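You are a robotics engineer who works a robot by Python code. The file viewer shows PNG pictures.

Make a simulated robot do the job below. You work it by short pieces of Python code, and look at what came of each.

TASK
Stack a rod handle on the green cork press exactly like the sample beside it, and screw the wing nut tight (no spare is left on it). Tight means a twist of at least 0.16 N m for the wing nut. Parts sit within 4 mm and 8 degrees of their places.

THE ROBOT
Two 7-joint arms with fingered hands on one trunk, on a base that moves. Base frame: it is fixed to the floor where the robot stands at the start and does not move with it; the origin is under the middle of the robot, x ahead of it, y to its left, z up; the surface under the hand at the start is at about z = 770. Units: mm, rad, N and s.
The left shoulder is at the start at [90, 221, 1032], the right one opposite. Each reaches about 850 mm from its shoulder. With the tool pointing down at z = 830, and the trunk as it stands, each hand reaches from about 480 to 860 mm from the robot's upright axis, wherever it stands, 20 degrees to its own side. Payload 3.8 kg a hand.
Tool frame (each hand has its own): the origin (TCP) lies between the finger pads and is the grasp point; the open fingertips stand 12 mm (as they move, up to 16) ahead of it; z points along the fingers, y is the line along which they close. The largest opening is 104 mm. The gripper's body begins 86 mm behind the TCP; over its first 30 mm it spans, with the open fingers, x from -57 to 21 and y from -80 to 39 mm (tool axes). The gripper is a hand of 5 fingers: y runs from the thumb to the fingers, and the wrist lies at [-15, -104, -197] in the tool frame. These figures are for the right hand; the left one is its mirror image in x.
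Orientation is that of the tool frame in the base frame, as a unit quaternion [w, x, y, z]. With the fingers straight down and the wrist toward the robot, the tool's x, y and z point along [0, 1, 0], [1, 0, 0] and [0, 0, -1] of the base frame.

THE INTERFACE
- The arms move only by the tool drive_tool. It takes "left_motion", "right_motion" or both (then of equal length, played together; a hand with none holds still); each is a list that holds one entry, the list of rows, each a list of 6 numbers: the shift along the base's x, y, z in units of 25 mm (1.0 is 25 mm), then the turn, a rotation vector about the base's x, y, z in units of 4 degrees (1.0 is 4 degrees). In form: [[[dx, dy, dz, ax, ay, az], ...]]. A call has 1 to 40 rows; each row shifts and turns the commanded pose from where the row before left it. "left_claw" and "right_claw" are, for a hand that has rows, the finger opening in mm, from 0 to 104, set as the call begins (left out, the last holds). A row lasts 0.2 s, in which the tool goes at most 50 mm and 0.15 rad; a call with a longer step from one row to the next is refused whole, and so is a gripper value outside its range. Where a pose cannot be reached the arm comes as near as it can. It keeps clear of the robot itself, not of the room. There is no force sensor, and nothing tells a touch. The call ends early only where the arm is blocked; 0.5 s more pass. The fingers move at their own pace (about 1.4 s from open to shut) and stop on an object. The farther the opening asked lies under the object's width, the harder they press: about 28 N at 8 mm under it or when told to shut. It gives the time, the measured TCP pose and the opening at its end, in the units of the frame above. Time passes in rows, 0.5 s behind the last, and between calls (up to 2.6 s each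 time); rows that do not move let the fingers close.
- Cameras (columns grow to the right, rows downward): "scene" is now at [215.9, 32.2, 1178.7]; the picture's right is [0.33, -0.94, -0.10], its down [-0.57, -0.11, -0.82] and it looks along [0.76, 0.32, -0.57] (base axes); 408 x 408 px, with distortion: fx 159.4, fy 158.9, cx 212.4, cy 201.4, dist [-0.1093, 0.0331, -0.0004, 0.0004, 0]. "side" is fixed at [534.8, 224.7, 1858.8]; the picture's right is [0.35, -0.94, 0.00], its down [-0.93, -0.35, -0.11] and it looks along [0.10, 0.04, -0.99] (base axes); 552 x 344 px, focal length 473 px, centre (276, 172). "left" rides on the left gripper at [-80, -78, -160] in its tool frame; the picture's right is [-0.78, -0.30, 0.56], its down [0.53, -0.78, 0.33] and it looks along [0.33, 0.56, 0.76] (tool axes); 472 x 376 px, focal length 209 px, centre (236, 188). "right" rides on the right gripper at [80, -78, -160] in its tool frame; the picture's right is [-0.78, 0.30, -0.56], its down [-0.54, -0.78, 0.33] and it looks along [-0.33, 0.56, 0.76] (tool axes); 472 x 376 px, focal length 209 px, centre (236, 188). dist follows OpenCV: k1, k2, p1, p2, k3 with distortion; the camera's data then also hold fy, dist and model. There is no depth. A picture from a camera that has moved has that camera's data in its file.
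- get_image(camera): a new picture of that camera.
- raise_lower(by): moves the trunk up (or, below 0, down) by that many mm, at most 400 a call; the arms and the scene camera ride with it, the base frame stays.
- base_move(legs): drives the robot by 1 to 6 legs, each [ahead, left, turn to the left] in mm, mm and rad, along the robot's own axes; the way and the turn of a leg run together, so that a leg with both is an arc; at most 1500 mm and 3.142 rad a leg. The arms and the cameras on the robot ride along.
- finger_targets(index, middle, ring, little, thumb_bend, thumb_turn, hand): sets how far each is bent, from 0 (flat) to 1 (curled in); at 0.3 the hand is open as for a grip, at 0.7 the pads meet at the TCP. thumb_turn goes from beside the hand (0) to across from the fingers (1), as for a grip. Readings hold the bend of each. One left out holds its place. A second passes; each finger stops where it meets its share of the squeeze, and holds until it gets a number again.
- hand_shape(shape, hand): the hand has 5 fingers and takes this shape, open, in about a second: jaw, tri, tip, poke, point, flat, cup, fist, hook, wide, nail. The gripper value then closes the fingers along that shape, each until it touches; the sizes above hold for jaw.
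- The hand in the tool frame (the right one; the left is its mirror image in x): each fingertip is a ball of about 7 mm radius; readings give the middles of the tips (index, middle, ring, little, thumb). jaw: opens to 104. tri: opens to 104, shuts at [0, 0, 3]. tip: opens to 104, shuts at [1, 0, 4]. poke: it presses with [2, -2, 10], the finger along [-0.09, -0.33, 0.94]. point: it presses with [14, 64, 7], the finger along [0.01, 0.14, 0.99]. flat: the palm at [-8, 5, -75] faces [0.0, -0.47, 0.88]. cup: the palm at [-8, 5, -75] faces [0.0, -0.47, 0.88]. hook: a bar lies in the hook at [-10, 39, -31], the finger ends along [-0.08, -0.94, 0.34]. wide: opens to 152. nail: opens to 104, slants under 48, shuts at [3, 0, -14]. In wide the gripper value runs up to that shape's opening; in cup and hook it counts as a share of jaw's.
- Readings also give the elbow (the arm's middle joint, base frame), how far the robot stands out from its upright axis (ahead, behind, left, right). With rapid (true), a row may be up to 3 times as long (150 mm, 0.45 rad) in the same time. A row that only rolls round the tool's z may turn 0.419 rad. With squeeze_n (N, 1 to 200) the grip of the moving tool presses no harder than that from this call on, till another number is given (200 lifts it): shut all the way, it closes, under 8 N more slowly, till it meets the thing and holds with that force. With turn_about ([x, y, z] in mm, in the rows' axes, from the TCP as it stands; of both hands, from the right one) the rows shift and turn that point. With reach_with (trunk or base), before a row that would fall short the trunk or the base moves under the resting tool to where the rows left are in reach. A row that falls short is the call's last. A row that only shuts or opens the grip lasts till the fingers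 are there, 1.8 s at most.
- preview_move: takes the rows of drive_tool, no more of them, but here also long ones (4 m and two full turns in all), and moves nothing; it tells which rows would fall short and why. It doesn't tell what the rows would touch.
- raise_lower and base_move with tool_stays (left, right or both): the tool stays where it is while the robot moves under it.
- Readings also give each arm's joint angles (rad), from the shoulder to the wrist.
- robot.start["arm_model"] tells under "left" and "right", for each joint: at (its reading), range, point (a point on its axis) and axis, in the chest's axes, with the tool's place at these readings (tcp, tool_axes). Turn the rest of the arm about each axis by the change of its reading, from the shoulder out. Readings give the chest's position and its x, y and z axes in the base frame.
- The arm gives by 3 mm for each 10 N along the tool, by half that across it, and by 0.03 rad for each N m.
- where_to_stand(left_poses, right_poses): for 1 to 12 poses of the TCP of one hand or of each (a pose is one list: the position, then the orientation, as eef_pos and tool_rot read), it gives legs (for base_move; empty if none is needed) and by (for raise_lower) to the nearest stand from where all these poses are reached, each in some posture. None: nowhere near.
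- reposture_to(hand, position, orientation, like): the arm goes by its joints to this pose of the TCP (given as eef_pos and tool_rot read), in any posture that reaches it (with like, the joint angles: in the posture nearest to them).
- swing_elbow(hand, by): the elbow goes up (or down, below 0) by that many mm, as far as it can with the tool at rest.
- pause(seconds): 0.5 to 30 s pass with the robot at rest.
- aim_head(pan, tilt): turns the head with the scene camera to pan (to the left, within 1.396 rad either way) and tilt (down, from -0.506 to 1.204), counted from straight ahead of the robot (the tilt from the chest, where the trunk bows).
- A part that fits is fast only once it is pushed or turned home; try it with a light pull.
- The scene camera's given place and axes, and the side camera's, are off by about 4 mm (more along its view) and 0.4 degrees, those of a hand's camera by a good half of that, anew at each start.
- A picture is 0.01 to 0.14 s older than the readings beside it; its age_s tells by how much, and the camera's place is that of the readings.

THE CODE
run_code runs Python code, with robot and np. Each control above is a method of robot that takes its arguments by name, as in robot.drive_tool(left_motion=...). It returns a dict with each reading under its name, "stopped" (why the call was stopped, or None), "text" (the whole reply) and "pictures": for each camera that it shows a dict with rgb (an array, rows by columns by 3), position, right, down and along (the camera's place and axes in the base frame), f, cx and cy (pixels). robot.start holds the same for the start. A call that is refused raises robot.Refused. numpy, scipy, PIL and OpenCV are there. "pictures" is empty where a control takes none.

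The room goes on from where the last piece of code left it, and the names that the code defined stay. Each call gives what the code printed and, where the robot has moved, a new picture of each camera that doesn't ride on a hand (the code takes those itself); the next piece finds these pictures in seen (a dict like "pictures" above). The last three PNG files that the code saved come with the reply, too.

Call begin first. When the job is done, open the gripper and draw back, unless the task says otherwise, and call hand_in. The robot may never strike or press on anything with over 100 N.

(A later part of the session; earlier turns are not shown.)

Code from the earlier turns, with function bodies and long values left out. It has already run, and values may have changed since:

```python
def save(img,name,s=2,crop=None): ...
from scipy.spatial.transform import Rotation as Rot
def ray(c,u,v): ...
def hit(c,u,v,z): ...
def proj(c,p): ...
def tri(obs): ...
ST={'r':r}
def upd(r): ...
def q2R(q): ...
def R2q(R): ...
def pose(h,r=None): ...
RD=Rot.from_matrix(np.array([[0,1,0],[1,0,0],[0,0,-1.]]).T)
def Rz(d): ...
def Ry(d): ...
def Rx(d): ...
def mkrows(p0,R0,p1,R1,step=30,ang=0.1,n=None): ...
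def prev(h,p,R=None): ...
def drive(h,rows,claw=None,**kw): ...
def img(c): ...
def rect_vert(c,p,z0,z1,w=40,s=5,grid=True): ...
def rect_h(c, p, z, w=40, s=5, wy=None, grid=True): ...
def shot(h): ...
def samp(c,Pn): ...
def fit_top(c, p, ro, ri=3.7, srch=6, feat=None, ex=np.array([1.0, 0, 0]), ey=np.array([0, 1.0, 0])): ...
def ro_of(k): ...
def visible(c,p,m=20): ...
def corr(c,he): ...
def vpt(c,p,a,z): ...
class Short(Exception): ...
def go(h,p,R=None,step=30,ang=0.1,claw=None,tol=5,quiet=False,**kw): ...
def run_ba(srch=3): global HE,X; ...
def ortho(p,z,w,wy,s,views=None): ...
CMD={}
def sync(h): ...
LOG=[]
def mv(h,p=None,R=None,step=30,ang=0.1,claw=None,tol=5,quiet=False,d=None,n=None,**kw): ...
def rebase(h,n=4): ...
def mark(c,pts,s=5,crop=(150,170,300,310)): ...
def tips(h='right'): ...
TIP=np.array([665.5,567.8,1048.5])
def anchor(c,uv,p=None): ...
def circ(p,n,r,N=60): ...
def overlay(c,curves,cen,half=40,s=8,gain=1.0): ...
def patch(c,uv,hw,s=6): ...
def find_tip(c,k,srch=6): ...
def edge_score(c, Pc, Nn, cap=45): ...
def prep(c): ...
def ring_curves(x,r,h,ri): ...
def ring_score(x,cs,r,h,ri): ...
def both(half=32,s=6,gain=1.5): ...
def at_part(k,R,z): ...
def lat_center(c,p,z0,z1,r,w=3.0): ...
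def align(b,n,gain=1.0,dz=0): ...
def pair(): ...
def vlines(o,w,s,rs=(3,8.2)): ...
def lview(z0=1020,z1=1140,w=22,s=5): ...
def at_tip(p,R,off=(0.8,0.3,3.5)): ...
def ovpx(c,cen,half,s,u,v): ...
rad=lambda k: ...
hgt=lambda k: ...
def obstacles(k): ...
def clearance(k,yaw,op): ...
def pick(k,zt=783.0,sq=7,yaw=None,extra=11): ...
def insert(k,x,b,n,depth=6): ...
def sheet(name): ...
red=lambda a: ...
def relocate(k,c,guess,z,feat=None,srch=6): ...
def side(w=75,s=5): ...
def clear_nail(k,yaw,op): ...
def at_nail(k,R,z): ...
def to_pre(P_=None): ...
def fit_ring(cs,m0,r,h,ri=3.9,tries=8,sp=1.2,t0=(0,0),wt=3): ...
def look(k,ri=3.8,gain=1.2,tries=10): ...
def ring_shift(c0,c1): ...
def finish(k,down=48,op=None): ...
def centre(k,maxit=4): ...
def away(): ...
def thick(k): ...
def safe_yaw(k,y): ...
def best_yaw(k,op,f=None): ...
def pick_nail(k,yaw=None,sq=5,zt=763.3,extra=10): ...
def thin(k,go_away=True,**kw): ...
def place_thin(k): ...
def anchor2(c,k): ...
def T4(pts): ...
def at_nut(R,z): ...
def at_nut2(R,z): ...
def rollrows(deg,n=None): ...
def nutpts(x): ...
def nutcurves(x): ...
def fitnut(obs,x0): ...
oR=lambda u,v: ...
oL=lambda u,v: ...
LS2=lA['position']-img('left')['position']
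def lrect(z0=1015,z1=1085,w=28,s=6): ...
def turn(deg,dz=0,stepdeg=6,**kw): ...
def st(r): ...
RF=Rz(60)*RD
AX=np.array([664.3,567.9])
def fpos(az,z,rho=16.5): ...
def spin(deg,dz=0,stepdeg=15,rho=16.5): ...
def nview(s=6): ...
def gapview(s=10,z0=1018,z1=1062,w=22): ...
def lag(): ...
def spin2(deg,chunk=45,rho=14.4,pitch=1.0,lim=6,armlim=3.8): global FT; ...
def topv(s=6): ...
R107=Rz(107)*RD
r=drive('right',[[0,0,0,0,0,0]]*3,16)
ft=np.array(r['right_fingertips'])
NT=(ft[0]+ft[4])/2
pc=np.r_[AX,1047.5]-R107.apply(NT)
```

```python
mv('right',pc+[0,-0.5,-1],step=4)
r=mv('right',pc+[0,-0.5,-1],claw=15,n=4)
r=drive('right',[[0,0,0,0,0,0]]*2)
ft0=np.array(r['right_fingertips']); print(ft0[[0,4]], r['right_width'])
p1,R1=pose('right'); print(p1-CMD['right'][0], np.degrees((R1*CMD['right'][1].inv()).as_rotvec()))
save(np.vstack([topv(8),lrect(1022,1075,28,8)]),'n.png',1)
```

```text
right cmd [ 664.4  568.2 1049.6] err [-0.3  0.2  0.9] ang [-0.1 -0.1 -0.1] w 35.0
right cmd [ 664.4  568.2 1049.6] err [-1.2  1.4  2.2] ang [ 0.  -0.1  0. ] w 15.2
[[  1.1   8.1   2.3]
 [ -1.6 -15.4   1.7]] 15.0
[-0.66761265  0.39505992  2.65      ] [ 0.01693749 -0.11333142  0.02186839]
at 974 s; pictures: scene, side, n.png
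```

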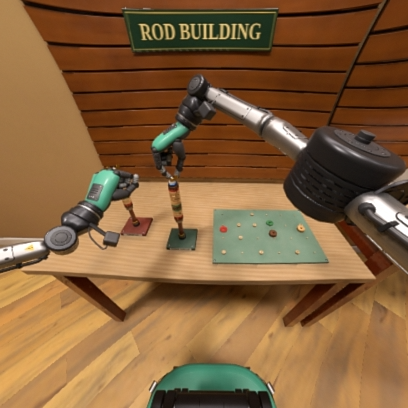

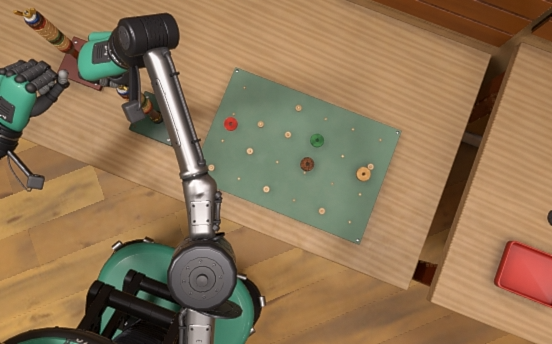

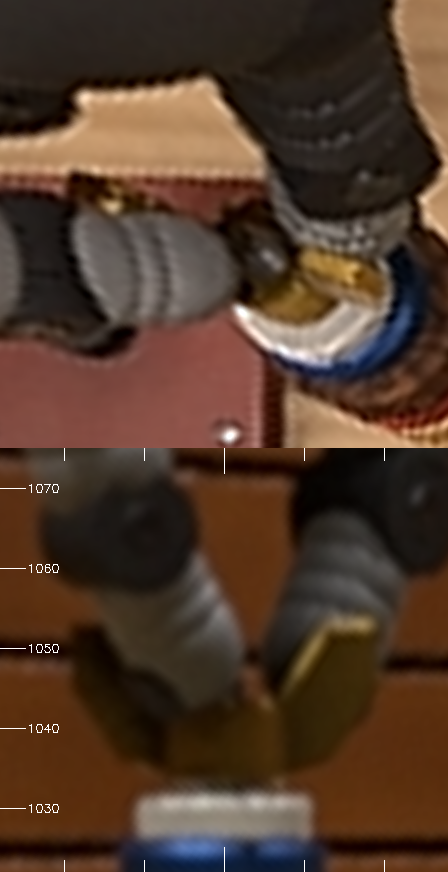

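```python
print(ST['r']['right_bend'])
r=drive('right',[[0,0,0,0,0,0]]*3,40)
print(np.array(r['right_fingertips'])[[0,4]], r['right_bend'])
mv('right',pc+[0,0,24],step=6)
r=drive('right',[[0,0,0,0,0,0]]*3,19)
print(np.array(r['right_fingertips'])[[0,4]], r['right_bend'], r['right_width'])
b=r['right_bend']
r=upd(robot.finger_targets(index=b[0],thumb_bend=b[4],hand='right'))
print(np.array(r['right_fingertips']), r['right_bend'], r['right_width'])
save(np.vstack([topv(8),lrect(1022,1085,28,8)]),'n.png',1)
```

```text
[0.7, 0.95, 0.97, 0.98, 0.63, 1.0]
[[  1.   21.1   3.3]
 [  0.2 -27.7   4.1]] [0.59, 0.93, 0.95, 0.96, 0.56, 1.0]
right cmd [ 664.4  568.7 1074.6] err [0.1 1.  3.4] ang [-0.1 -0.1  0.1] w 39.1
[[ -0.5  15.2   4.3]
 [  0.3 -16.7   2.6]] [0.62, 0.93, 0.95, 0.96, 0.64, 1.0] 15.6
[[  6.   17.2   4.3]
 [ -8.5  -5.4 -47.2]
 [-25.1  -6.8 -54.9]
 [-35.7  -7.9 -62.3]
 [  0.1 -16.3   3.2]] [0.62, 0.93, 0.95, 0.96, 0.64, 1.0] 19.4
at 984 s; pictures: scene, side, n.png
```

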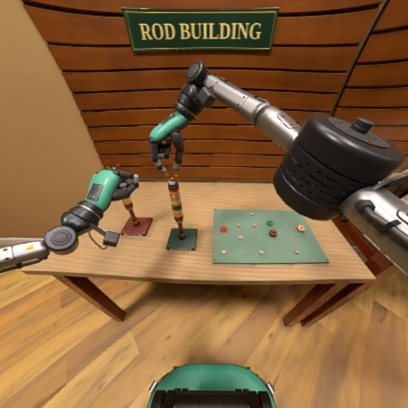

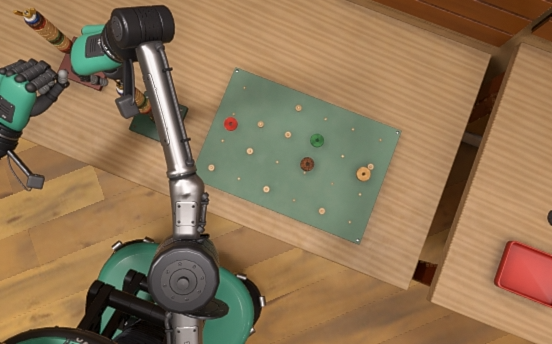

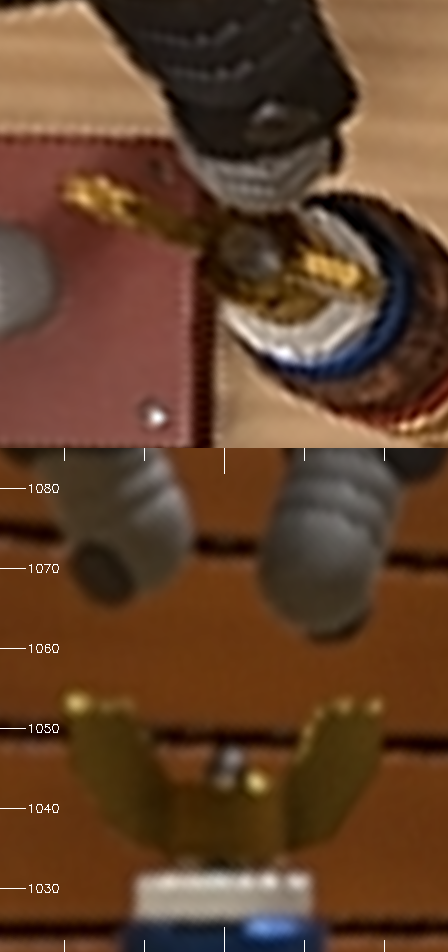

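```python
ft=np.array(r['right_fingertips']); NT=(ft[0]+ft[4])/2; print(NT)
pc=np.r_[AX,1047.5]-R107.apply(NT)-np.array([-0.3,0.6,2.0]); print(pc)
mv('right',pc+[0,0,16],step=5)
mv('right',pc+[0,0,8],step=4)
r=mv('right',pc,step=3)
ft0=np.array(r['right_fingertips']); print(ft0[[0,4]], r['right_bend'])
save(np.vstack([topv(8),lrect(1022,1075,28,8)]),'n.png',1)
```

```text
[3.05 0.45 3.75]
[ 667.64829677  567.76139656 1049.25      ]
right cmd [ 667.6  567.8 1065.2] err [-0.7  0.5  0. ] ang [-0.1 -0.1  0. ] w 19.4
right cmd [ 667.6  567.8 1057.2] err [ 0.8 -0.3  1.2] ang [-0.1 -0.1  0. ] w 19.4
right cmd [ 667.6  567.8 1049.2] err [-0.7 -0.6  1.8] ang [-0.1 -0.1  0. ] w 19.4
[[  6.   17.2   4.3]
 [  0.1 -16.3   3.2]] [0.62, 0.93, 0.95, 0.96, 0.64, 1.0]
at 987 s; pictures: scene, side, n.png
```

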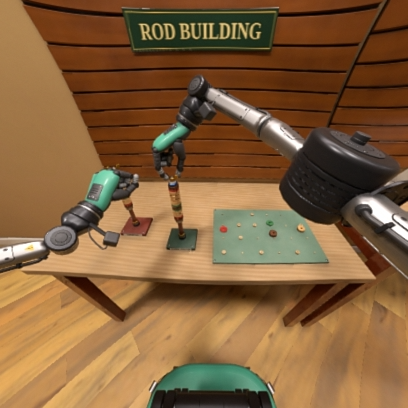

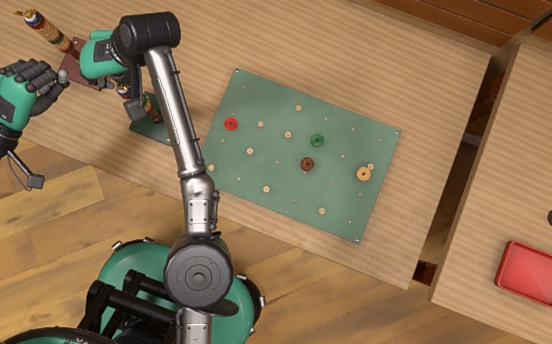

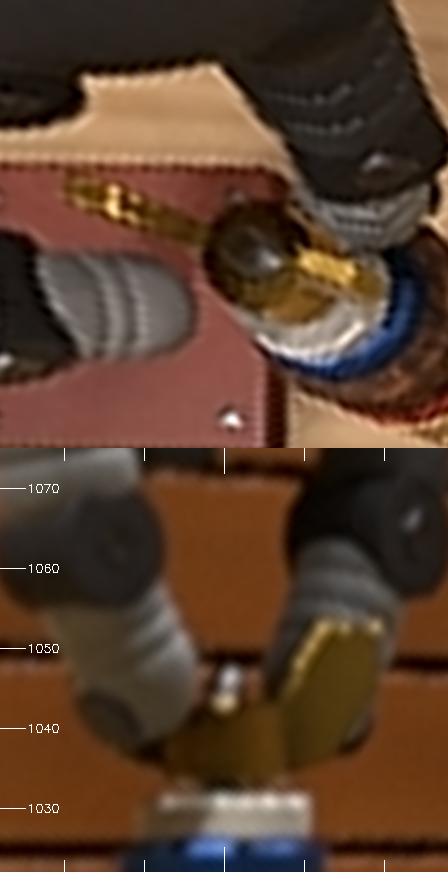

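```python
def rollsteps(n,deg,ylim=0.5,plim=3.2):
    ims=[]
    for k in range(n):
        r=turn(-deg,stepdeg=2.5)
        ft=np.array(r['right_fingertips']); e=LOG[-1][1]; rv=LOG[-1][2]
        yaw=np.degrees(np.arctan2(*CMD['right'][1].apply([0,1,0])[[1,0]]))
        print('   yaw',round(yaw,1),'d index',(ft[0]-ft0[0]).round(1),'d thumb',(ft[4]-ft0[4]).round(1))
        ims.append(np.vstack([topv(6),lrect(1022,1062,28,6)]))
        if rv[2]>ylim or np.linalg.norm(e[:2])>plim: print('limit'); break
    save(np.hstack(ims),'n.png',1)
rollsteps(5,5)
```

```text
turn -5 cmd [ 667.7  567.5 1049.2] err [-0.3  0.1  1.8] [-0.09 -0.24 -0.07] w 19.4
   yaw 102.0 d index [0. 0. 0.] d thumb [0. 0. 0.]
turn -5 cmd [ 667.7  567.2 1049.2] err [0.1 0.9 1.2] [ 0.24 -0.1   0.22] w 19.4
   yaw 97.0 d index [0. 0. 0.] d thumb [0. 0. 0.]
turn -5 cmd [ 667.7  567.  1049.2] err [0.1 1.6 0.2] [0.23 0.12 0.06] w 19.4
   yaw 92.0 d index [0. 0. 0.] d thumb [0. 0. 0.]
turn -5 cmd [ 667.6  566.7 1049.2] err [-0.1 -0.4  0.2] [ 0.11 -0.12  0.25] w 19.0
   yaw 87.0 d index [0.8 1.  1.1] d thumb [-1.4  0.7 -1.7]
turn -5 cmd [ 667.6  566.4 1049.2] err [0.1 1.3 0.2] [0.12 0.11 0.55] w 19.8
   yaw 82.0 d index [ 0.1  1.4 -1.9] d thumb [-1.3  0.1 -2.5]
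limit
at 991 s; pictures: scene, side, n.png
```

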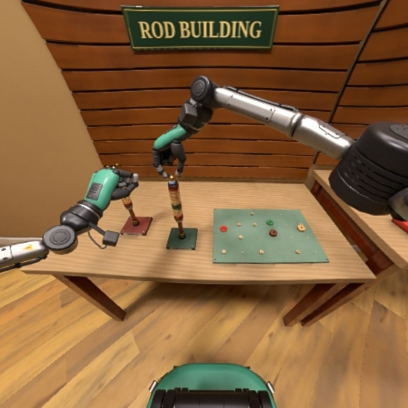

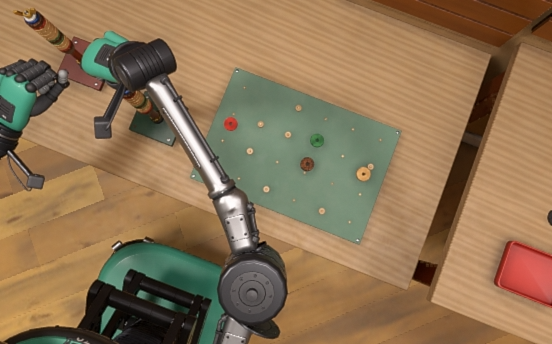

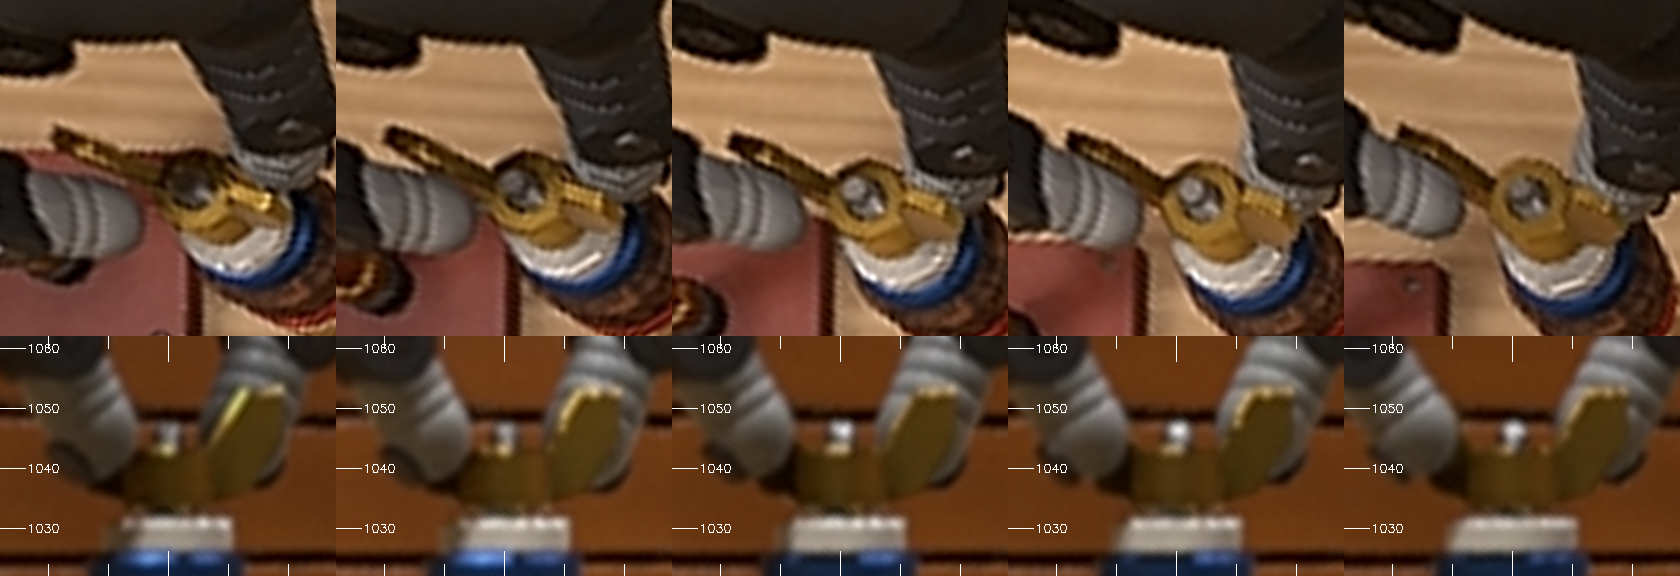

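```python
rollsteps(2,2.5,ylim=0.7)
```

```text
turn -2.5 cmd [ 667.5  566.3 1049.2] err [-1.1  2.3  1.8] [0.36 0.2  0.74] w 19.5
   yaw 79.5 d index [-1.9  1.3 -0.2] d thumb [-1.4 -0.2  0. ]
limit
at 992 s; pictures: scene, side, n.png
```

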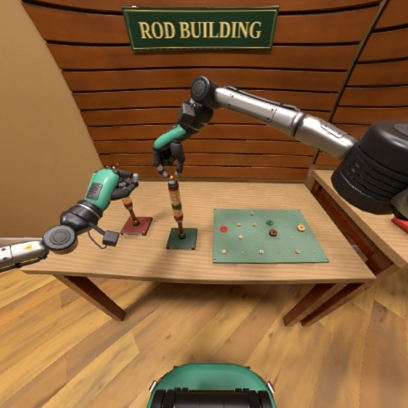

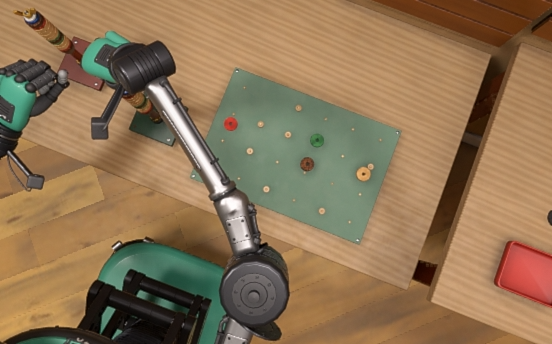

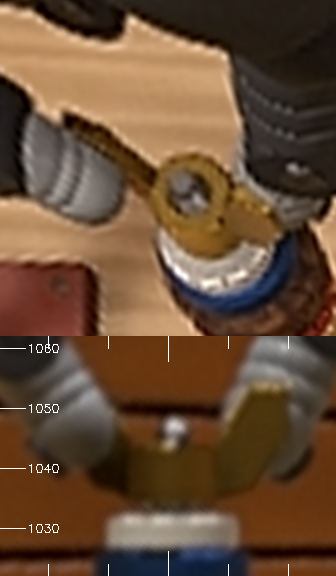

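```python
r=turn(22,stepdeg=3)
print(np.array(r['right_fingertips'])[[0,4]])
mv('right',d=[0,0,35],step=5)
save(np.vstack([topv(8),lrect(1022,1075,28,8)]),'n.png',1)
print(CMD['left'], LS2, TIP)
```

```text
turn 22 cmd [ 667.7  567.5 1049.2] err [ 0.3  1.  -1. ] [ 0.25 -0.21  0.21] w 17.4
[[  5.5  17.4   4. ]
 [  4.3 -15.7   3.2]]
right cmd [ 667.7  567.5 1084.2] err [-0.7  1.2  2.5] ang [ 0.1 -0.2  0.1] w 16.6
(array([ 660.4,  681.2, 1030.9]), Rotation.from_matrix(array([[ 0.26071226,  0.41221977,  0.87298567],
                            [ 0.96541339, -0.11363313, -0.23465825],
                            [ 0.00246933,  0.90397034, -0.42758804]]))) [-1.14717894 -2.98466419 -0.0743755 ] [ 665.5  567.8 1048.5]
at 995 s; pictures: scene, side, n.png
```

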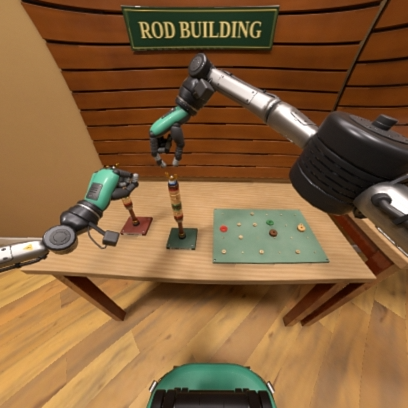

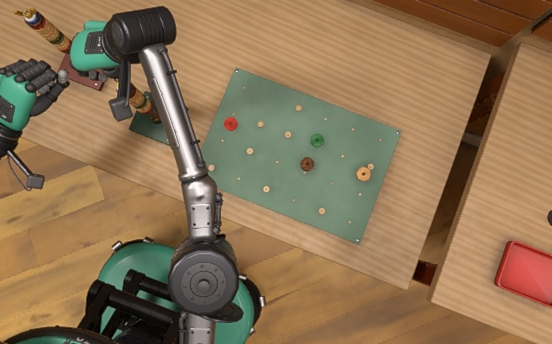

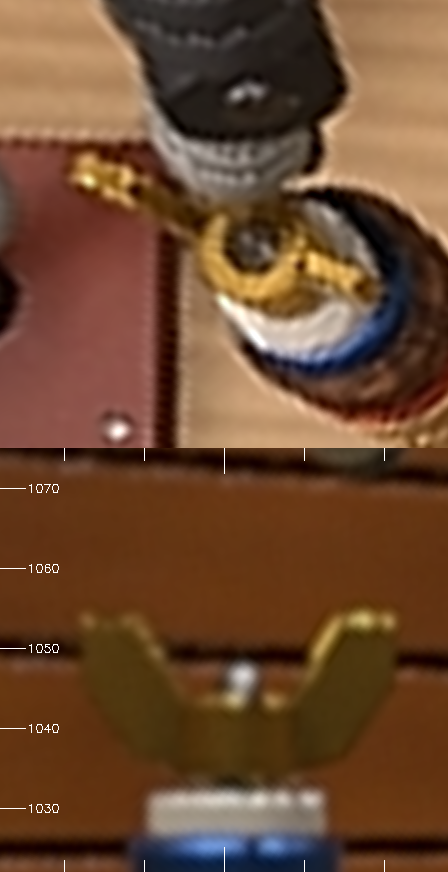

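```python
mv('right',[650,540,1130],Rz(80)*RD,step=15,ang=0.08)
mv('right',[580,330,1130],Rz(40)*RD,step=25,ang=0.08)
print(prev('left',CMD['left'][0]+[90,-45,4])['text'][:200])
```

```text
right cmd [ 650.  540. 1130.] err [ 0.8 -0.3  1.3] ang [-0.  -0.1  0. ] w 16.6
right cmd [ 580.  330. 1130.] err [-0.1  1.8  0.9] ang [-0.4 -0.2 -0.1] w 16.6
every row is in reach
left fingertips at the last pose, as now bent (base frame): [[697.0, 643.0, 1054.0], [701.0, 658.0, 1052.0], [699.0, 675.0, 1053.0], [698.0, 688.0, 1054.0], [736.0, 619.0, 1059.0]]
every row is in reach
left fingertips at the last pose, as now bent (base frame): [[697.0, 643.0, 1054.0], [701.0, 658.0, 1052.0], [699.0, 675.0, 1053.0], [698.0, 688.0, 1054.0], [736.0, 619.0, 1059.0
at 999 s; pictures: scene, side
```

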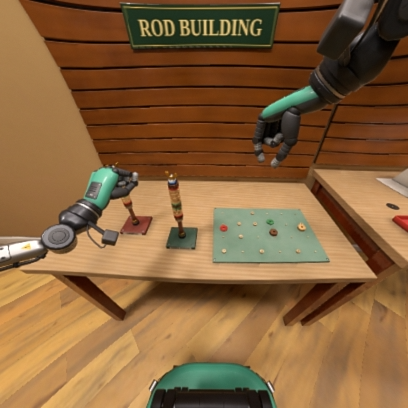

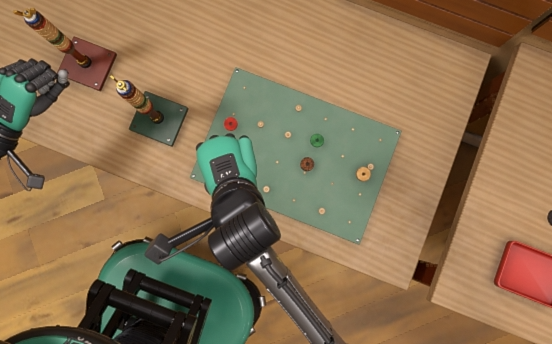

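```python
PL0=CMD['left'][0].copy()
mv('left',PL0+[40,-15,3],step=10)
a=gapview(12)
mv('left',PL0+[80,-32,4],step=10)
LC=img('left'); print(LC['position'])
save(np.hstack([a,gapview(12)]),'g.png',1); save(LC,'l.png',2)
```

```text
left cmd [ 700.4  666.2 1033.9] err [-0.4 -1.2  1.4] ang [ 0.1 -0.1  0. ] w 96.1
left cmd [ 740.4  649.2 1034.9] err [-0.5 -2.2  1.1] ang [-0.1 -0.1 -0. ] w 96.1
[ 547.3  616.5 1031.9]
at 1002 s; pictures: scene, side, g.png, l.png
```

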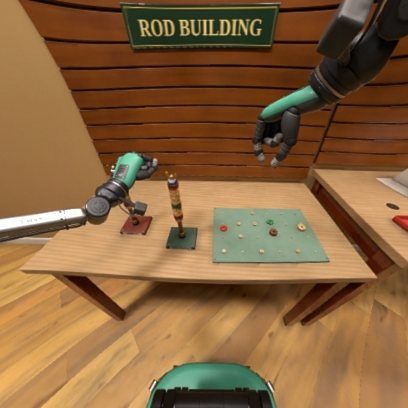

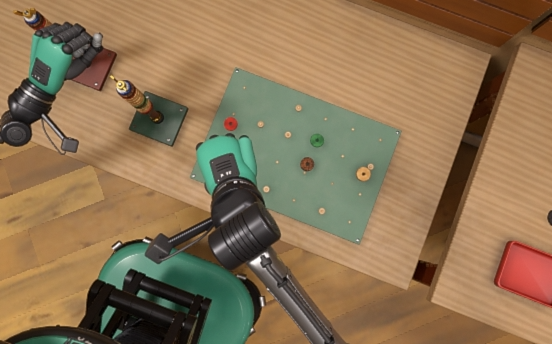

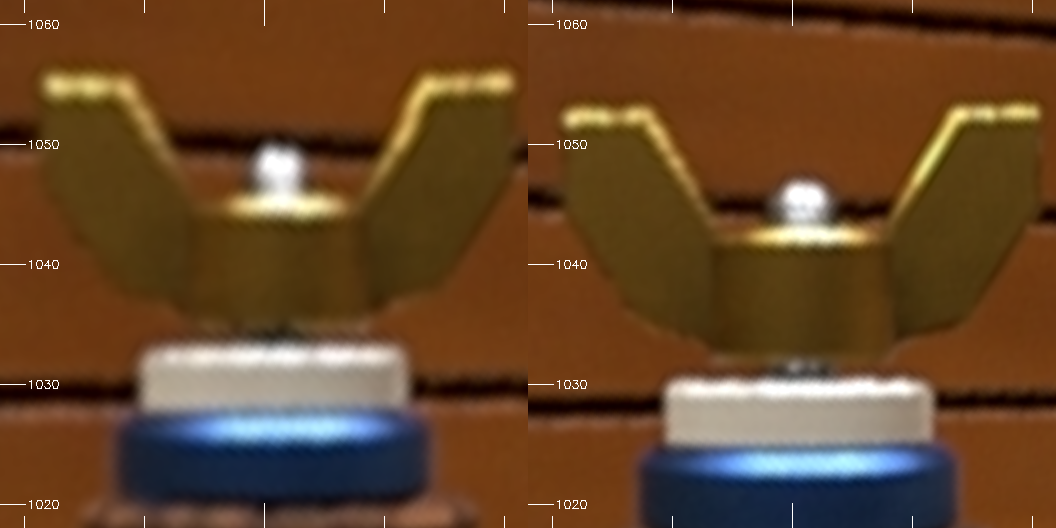

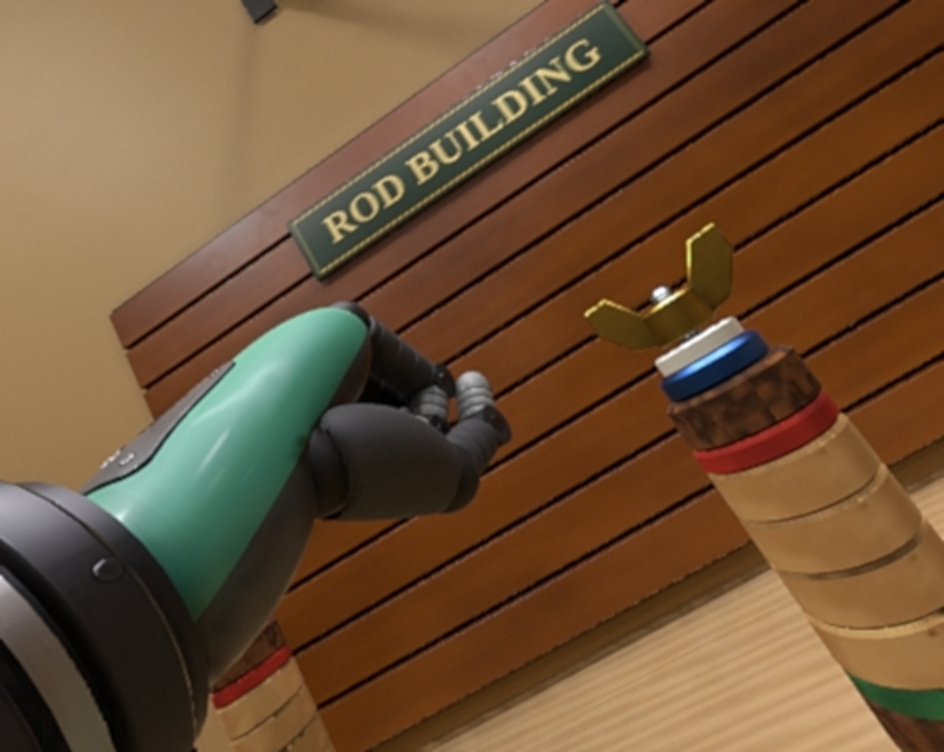

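```python
GM=gapview(12)
LCm=dict(LC)
mv('left',PL0,step=15)
mv('left',PL0+[-110,35,4],step=20)
r=robot.aim_head(pan=0.8,tilt=0.45)
save(img('scene'),'s.png',2)
print(prev('left',PL0+[-60,190,4])['text'][:300]); print(prev('left',PL0+[80+64.5,-32+209,4])['text'][:300]); print(ST['r']['left_elbow'])
```

```text
left cmd [ 660.4  681.2 1030.9] err [-0.8 -1.1  0.7] ang [ 0.1 -0.1  0. ] w 96.1
left cmd [ 550.4  716.2 1034.9] err [21.1 -6.7 -1.5] ang [ 0.1 -0.1  0. ] w 96.1
t: 1005.6
left_eef_pos: [571.5, 709.5, 1033.4]
left_tool_rot: [0.424, 0.671, 0.513, 0.327]
left_width: 96.1
left_shape: fist
left_bend: [1.0, 1.0, 1.0, 1.0, 0.86, 0.85]
left_fingertips: [[-6.5, -5.1, -58.4], [9.3, -7.1, -57.5], [25.2, -8.4, -63.0], [36.9, -10.2, -67.0], [-20.0, 18.1, -20.1]]
left_joint angles: [1.794, 1.894, -2.028, 2.517, -1.147, -0.583, 2.372]
left_elbow: [92.3, 957.1, 1106.0]
left hand out of reach, approached as far as the arm can: row 6 (row 6: joint 4 at its end (1 is at the shoulder); short by 20.0 mm and 0.0 rad)
right_eef_pos: [580.1, 331.5, 1130.9]
right_tool_rot: [0.002, 0.422, 0.906, -0.001]
right_width: 16.6
right_shape: fingers
right_bend: [0.62, 0.93, 0.95, 0.96, 0.64, 0.99]
right_fingertips: [[5.5, 17.4, 4.0], [-8.5, -5.4, -47.2], [-25.1, -6.8, -54.9], [-35.7, -7.9, -62.3], [5.2, -15.5, 3.0]]
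right_joint angles: [2.3, 0.97, -1.597, 1.916, 1.827, -1.251, 0.314]
right_elbow: [322.9, 5.2, 1217.4]
left joints allow a turn about the tool's z of: [0.698, 0.0]
trunk travel left (down, up): [-204.0, 252.0]
robot x, y, heading: [105.7, 450.4, 0.002]
stands out: [536.0, 378.0, 578.0, 512.0]
chest position: [120.7, 450.4, 1127.6]
chest axes: [[0.9854, 0.0015, -0.1701], [-0.0015, 1.0, 0.0], [0.1701, 0.0003, 0.9854]]
head pan, tilt: [-0.002, 0.501]
Traceback (most recent call last):
  File "code133", line 4, in <module>
    mv('left',PL0+[-110,35,4],step=20)
    ~~^^^^^^^^^^^^^^^^^^^^^^^^^^^^^^^^
  File "code18", line 20, in mv
    print(r['text']); sync(h); raise Short('fell short')
                               ^^^^^^^^^^^^^^^^^^^^^^^^^
Short: fell short
at 1006 s; pictures: scene, side
```

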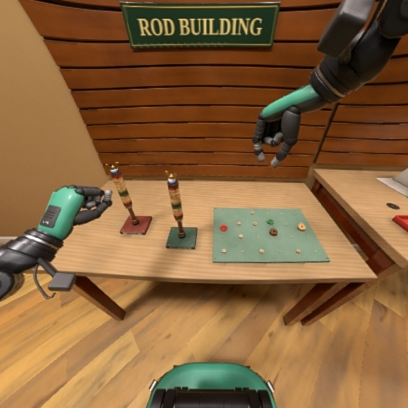

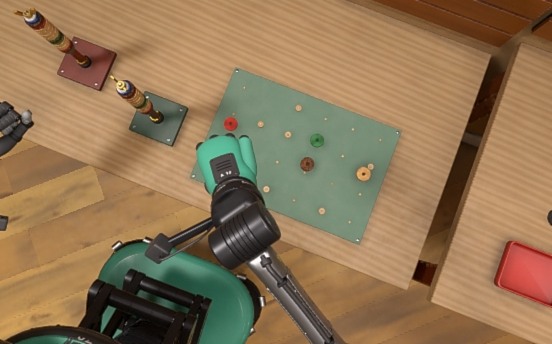

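```python
r=upd(robot.aim_head(pan=0.9,tilt=0.45))
S=img('scene'); save(S,'s.png',2)
print(S['position'],S['along'])
prev('left',PL0+[-60,190,4]); prev('left',PL0+[80+64.5,-32+209,4])
```

```text
[ 234.2  523.2 1276.5] [ 0.4766  0.7058 -0.5241]
left hand would fall short: row 3, 4 (row 3: joint 7 at its end (1 is at the shoulder); short by 21.0 mm and 0.0 rad; another posture of the arm reaches the last pose; with reach_with the robot looks for a place from which the rows are in reach)
left fingertips at the last pose, as now bent (base frame): [[545.0, 879.0, 1055.0], [549.0, 894.0, 1053.0], [547.0, 911.0, 1054.0], [547.0, 923.0, 1055.0], [584.0, 854.0, 1060.0]]
left hand would fall short: row 6, 7 (row 6: joint 7 at its end (1 is at the shoulder); short by 40.0 mm and 0.0 rad; another posture of the arm reaches the last pose; with reach_with the robot looks for a place from which the rows are in reach)
left fingertips at the last pose, as now bent (base frame): [[750.0, 866.0, 1055.0], [754.0, 880.0, 1053.0], [752.0, 898.0, 1054.0], [751.0, 910.0, 1055.0], [789.0, 841.0, 1060.0]]
at 1007 s; pictures: scene, side, s.png
```

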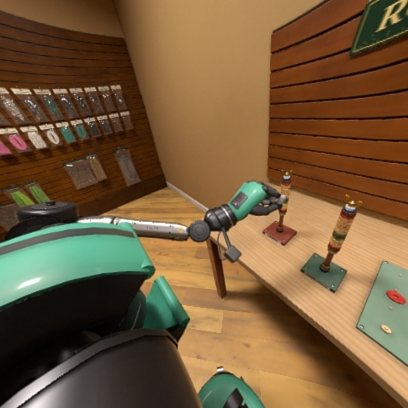

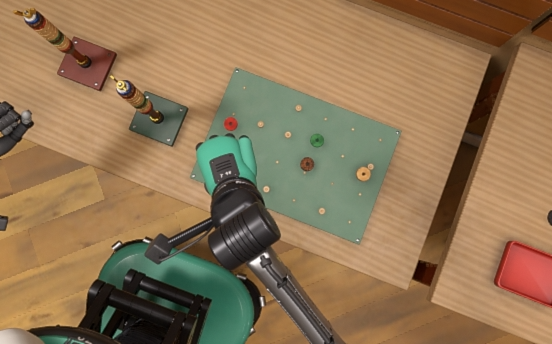

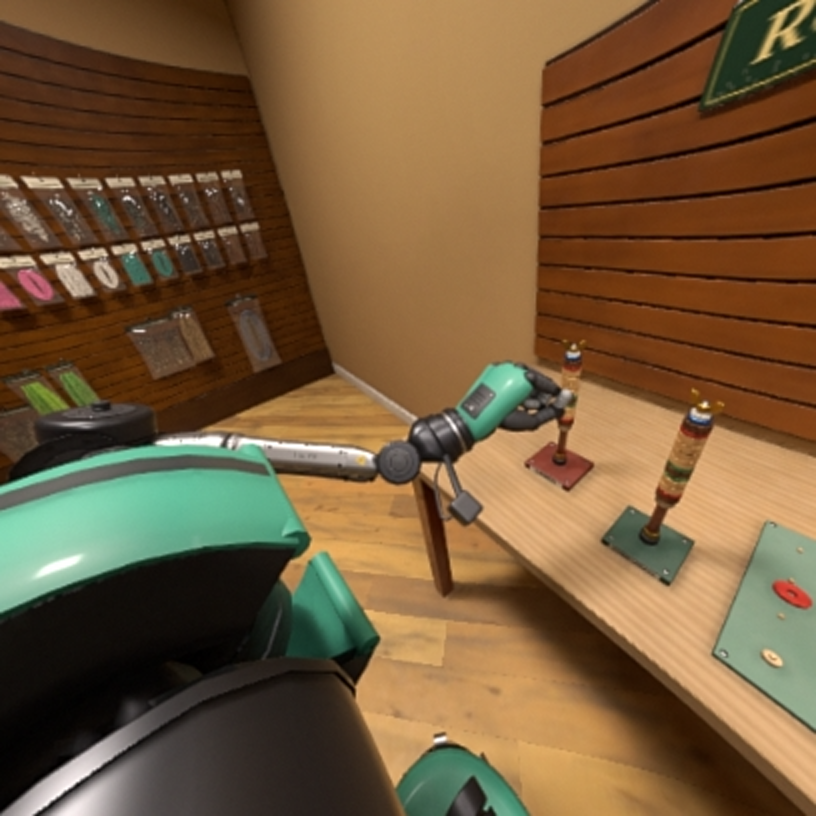

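```python
upd(robot.aim_head(pan=0.2,tilt=0.5))
RL=Rot.from_matrix(np.array([[ 0.26071226,0.41221977,0.87298567],[0.96541339,-0.11363313,-0.23465825],[0.00246933,0.90397034,-0.42758804]]))
SA=np.array([729.5,778.5,0]); MA=np.array([665.5,567.8,0])
def spose(yaw,back=0):
    R=Rz(yaw)*RL
    off=Rz(yaw).apply(PL0+[80,-32,4]-MA)
    d=Rz(yaw).apply([0.92,-0.38,0])
    return SA+off-back*d,R
for yaw in (20,30):
    for back in (150,0):
        p,R=spose(yaw,back); print(yaw,back,p.round()); prev('left',p,R)
```

```text
20 150 [ 623.  887. 1035.]
every row is in reach
left fingertips at the last pose, as now bent (base frame): [[569.0, 876.0, 1055.0], [567.0, 891.0, 1053.0], [560.0, 906.0, 1054.0], [555.0, 918.0, 1054.0], [614.0, 866.0, 1060.0]]
20 0 [ 772.  881. 1035.]
every row is in reach
left fingertips at the last pose, as now bent (base frame): [[718.0, 870.0, 1055.0], [716.0, 885.0, 1053.0], [709.0, 900.0, 1054.0], [704.0, 912.0, 1055.0], [763.0, 859.0, 1060.0]]
30 150 [ 606.  867. 1035.]
every row is in reach
left fingertips at the last pose, as now bent (base frame): [[554.0, 847.0, 1055.0], [550.0, 861.0, 1053.0], [540.0, 875.0, 1054.0], [533.0, 886.0, 1055.0], [600.0, 844.0, 1060.0]]
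30 0 [ 754.  886. 1035.]
every row is in reach
left fingertips at the last pose, as now bent (base frame): [[702.0, 866.0, 1055.0], [698.0, 881.0, 1053.0], [688.0, 895.0, 1054.0], [681.0, 905.0, 1055.0], [748.0, 864.0, 1060.0]]
at 1009 s; pictures: scene, side
```

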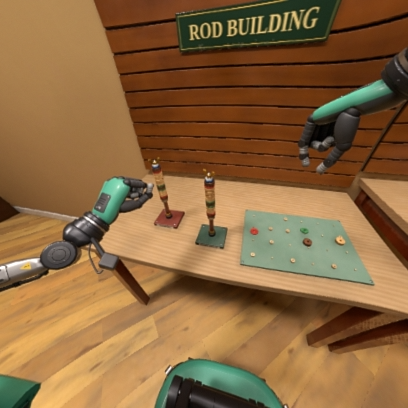

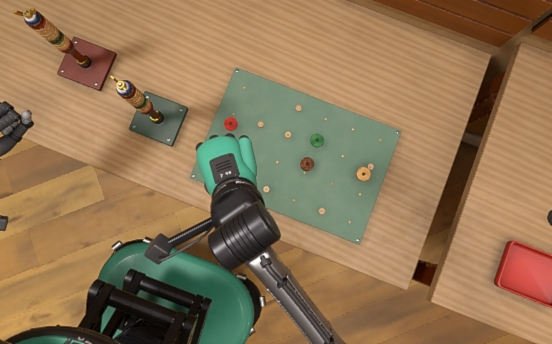

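```python
p,R=spose(20,150); mv('left',p,R,step=20,ang=0.06)
p,R=spose(20,60); mv('left',p,R,step=15)
p,R=spose(20,0); mv('left',p,R,step=10)
LCs=dict(img('left')); print(LCs['position'])
l=dict(LCs); l['position']=l['position']+LS2
GS=rect_vert(l,[729.5,778.5,1048],1018,1062,22,12)
save(np.hstack([GM,GS]),'g.png',1); save(LCs,'l.png',2)
```

```text
left cmd [ 622.9  887.  1034.9] err [-2.1 -0.4  0.5] ang [-0.2 -0.1 -0. ] w 96.1
left cmd [ 712.4  883.2 1034.9] err [-1.8  1.2 -0.4] ang [-0.2  0.1 -0.1] w 96.1
left cmd [ 772.   880.6 1034.9] err [-1.3 -0.6  0.2] ang [-0.1  0.1  0.1] w 96.1
[ 600.1  786.2 1033. ]
at 1015 s; pictures: scene, side, g.png, l.png
```

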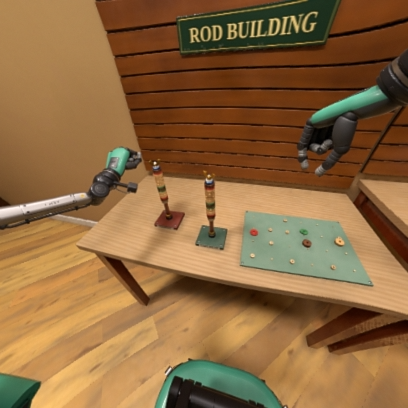

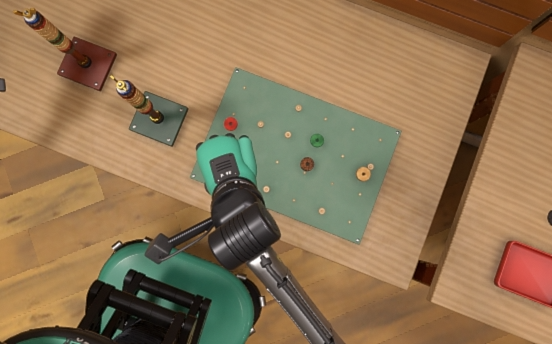

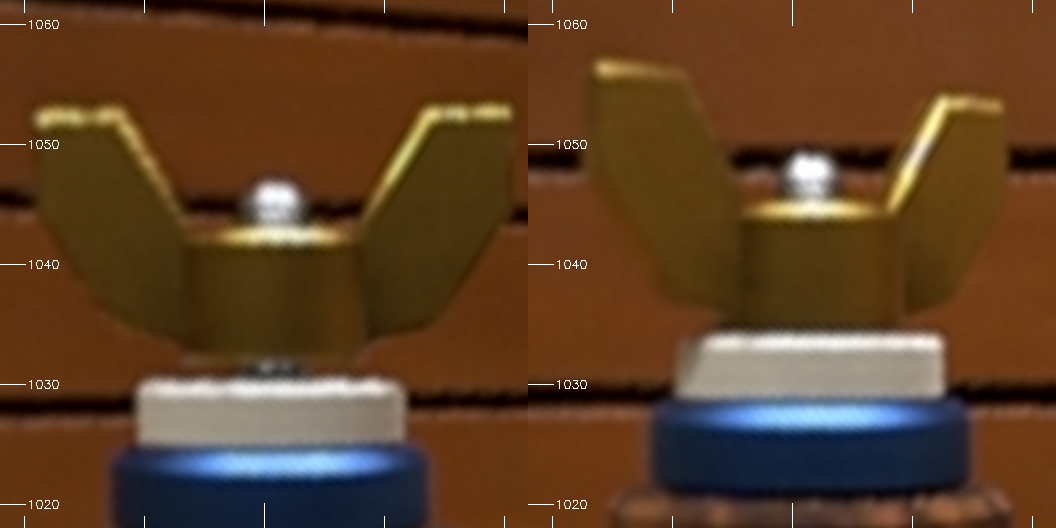

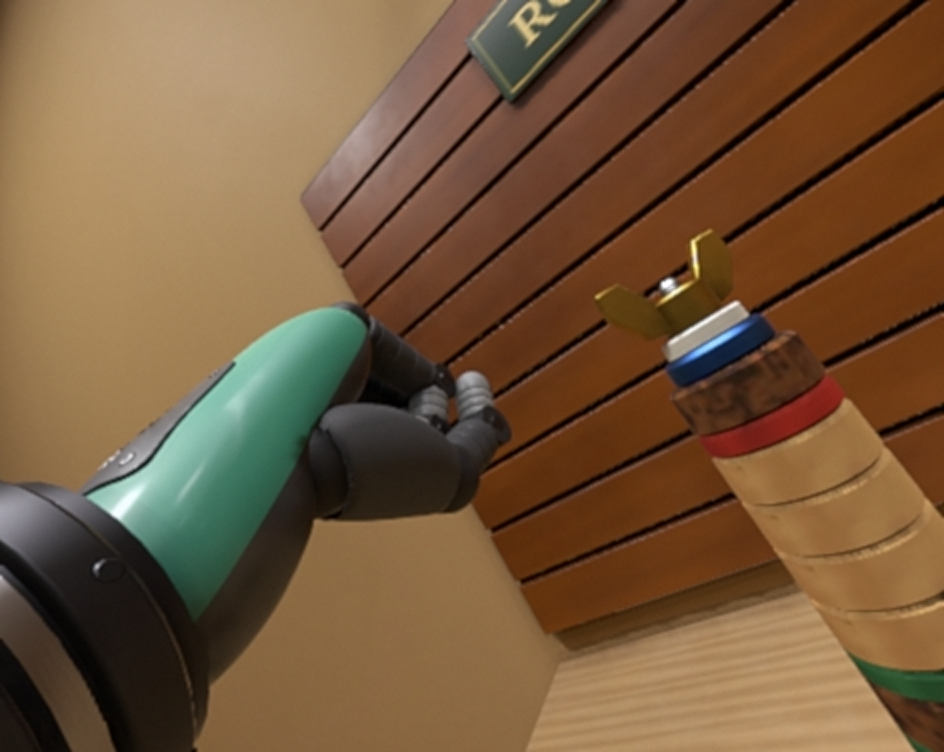

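```python
SS=[LCs]
p,R=spose(20,0)
for dz in (-55,-110,-160):
    o=prev('left',p+[0,0,dz],R)
    if 'every row' not in o['text']: break
    mv('left',p+[0,0,dz],R,step=15); SS.append(dict(img('left')))
def strip(c,ax,z0,z1,s=8,w=22):
    l=dict(c); l['position']=l['position']+LS2
    return rect_vert(l,[ax[0],ax[1],z0],z0,z1,w,s)
print([c['position'] for c in SS])
save(np.hstack([strip(c,SA,int(c['position'][2])-55,int(c['position'][2])+45,7) for c in SS]),'g.png',1)
```

```text
every row is in reach
left fingertips at the last pose, as now bent (base frame): [[718.0, 870.0, 1000.0], [717.0, 885.0, 998.0], [709.0, 901.0, 998.0], [704.0, 912.0, 999.0], [763.0, 860.0, 1005.0]]
left cmd [772.  880.6 979.9] err [-0.2 -0.2  0.6] ang [-0.2 -0.  -0.3] w 96.1
every row is in reach
left fingertips at the last pose, as now bent (base frame): [[717.0, 869.0, 944.0], [715.0, 884.0, 942.0], [708.0, 900.0, 943.0], [702.0, 911.0, 944.0], [762.0, 859.0, 949.0]]
left cmd [772.  880.6 924.9] err [-0.4 -1.4 -1.2] ang [-0.3 -0.  -0.2] w 96.1
every row is in reach
left fingertips at the last pose, as now bent (base frame): [[717.0, 871.0, 896.0], [716.0, 886.0, 894.0], [708.0, 901.0, 895.0], [703.0, 913.0, 895.0], [762.0, 861.0, 900.0]]
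left cmd [772.  880.6 874.9] err [-1.7 -1.  -0.4] ang [-0.3 -0.  -0.2] w 96.1
[array([ 600.1,  786.2, 1033. ]), array([599.7, 787. , 976.9]), array([600.7, 786.5, 922.4]), array([600. , 784.6, 870.4])]
at 1018 s; pictures: scene, side, g.png
```

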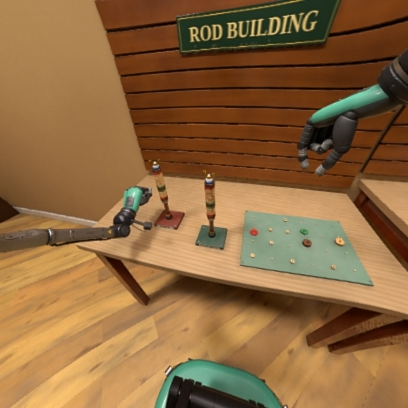

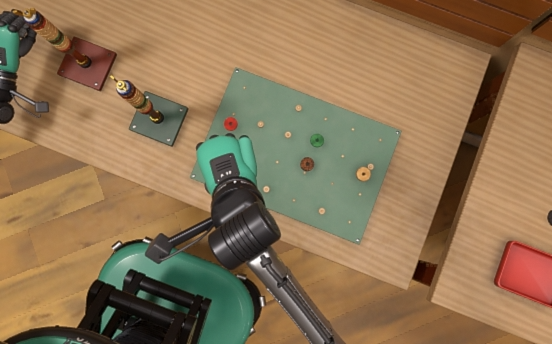

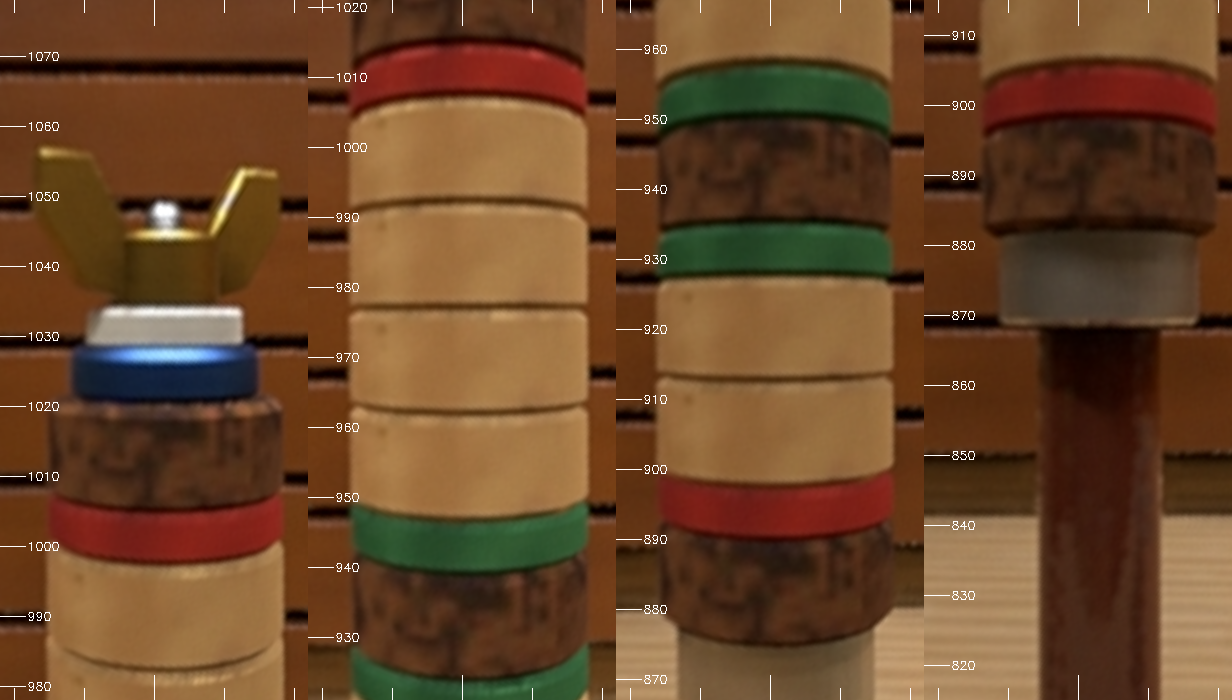

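```python
p,R=spose(20,0); mv('left',p,R,step=20)
p,R=spose(20,150); mv('left',p,R,step=20)
mv('left',[600,720,1035],Rz(8)*RL,step=20,ang=0.06)
mv('left',PL0+[0,0,4],RL,step=15,ang=0.06)
pm=PL0+[80,-32,4]
mv('left',pm,RL,step=10); MS=[dict(img('left'))]
for dz in (-55,-110,-160):
    o=robot.preview_move(left_motion=[mkrows(*pose('left'),pm+[0,0,dz],RL,45,0.14)])
    if 'every row' not in o['text']: print(o['text']); break
    mv('left',pm+[0,0,dz],RL,step=15); MS.append(dict(img('left')))
print([c['position'] for c in MS])
out=[]
for a,b in zip(SS,MS):
    z=int(a['position'][2]); out+= [strip(a,SA,z-55,z+45,7,20),strip(b,MA,z-55,z+45,7,20)]
save(np.hstack(out[:4]),'g1.png',1)
if len(out)>4: save(np.hstack(out[4:]),'g2.png',1)
```

```text
left cmd [ 772.   880.6 1034.9] err [-1.9  0.2 -0.1] ang [-0.1 -0.  -0.1] w 96.1
left cmd [ 622.9  887.  1034.9] err [-1.   0.1 -1.1] ang [-0.2  0.2 -0. ] w 96.1
left cmd [ 600.  720. 1035.] err [-1.9 -1.3 -1.3] ang [-0.2 -0.  -0.1] w 96.1
left cmd [ 660.4  681.2 1034.9] err [-1.2 -1.7 -1.2] ang [-0.2  0.1 -0.1] w 96.1
left cmd [ 740.4  649.2 1034.9] err [-1.  -2.1 -0.6] ang [-0.2  0.1 -0.1] w 96.1
left cmd [740.4 649.2 979.9] err [-2.1 -0.3 -1.5] ang [-0.2  0.1 -0.1] w 96.1
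left cmd [740.4 649.2 924.9] err [-0.2 -1.5 -0.6] ang [-0.2  0.   0. ] w 96.1
left cmd [740.4 649.2 874.9] err [-0.3 -1.4 -1.1] ang [-0.2 -0.   0.1] w 96.1
[array([ 545.5,  618. , 1031.4]), array([546.4, 616.8, 976.4]), array([546. , 617.4, 922.5]), array([546.7, 616. , 872.7])]
at 1032 s; pictures: scene, side, g1.png, g2.png
```

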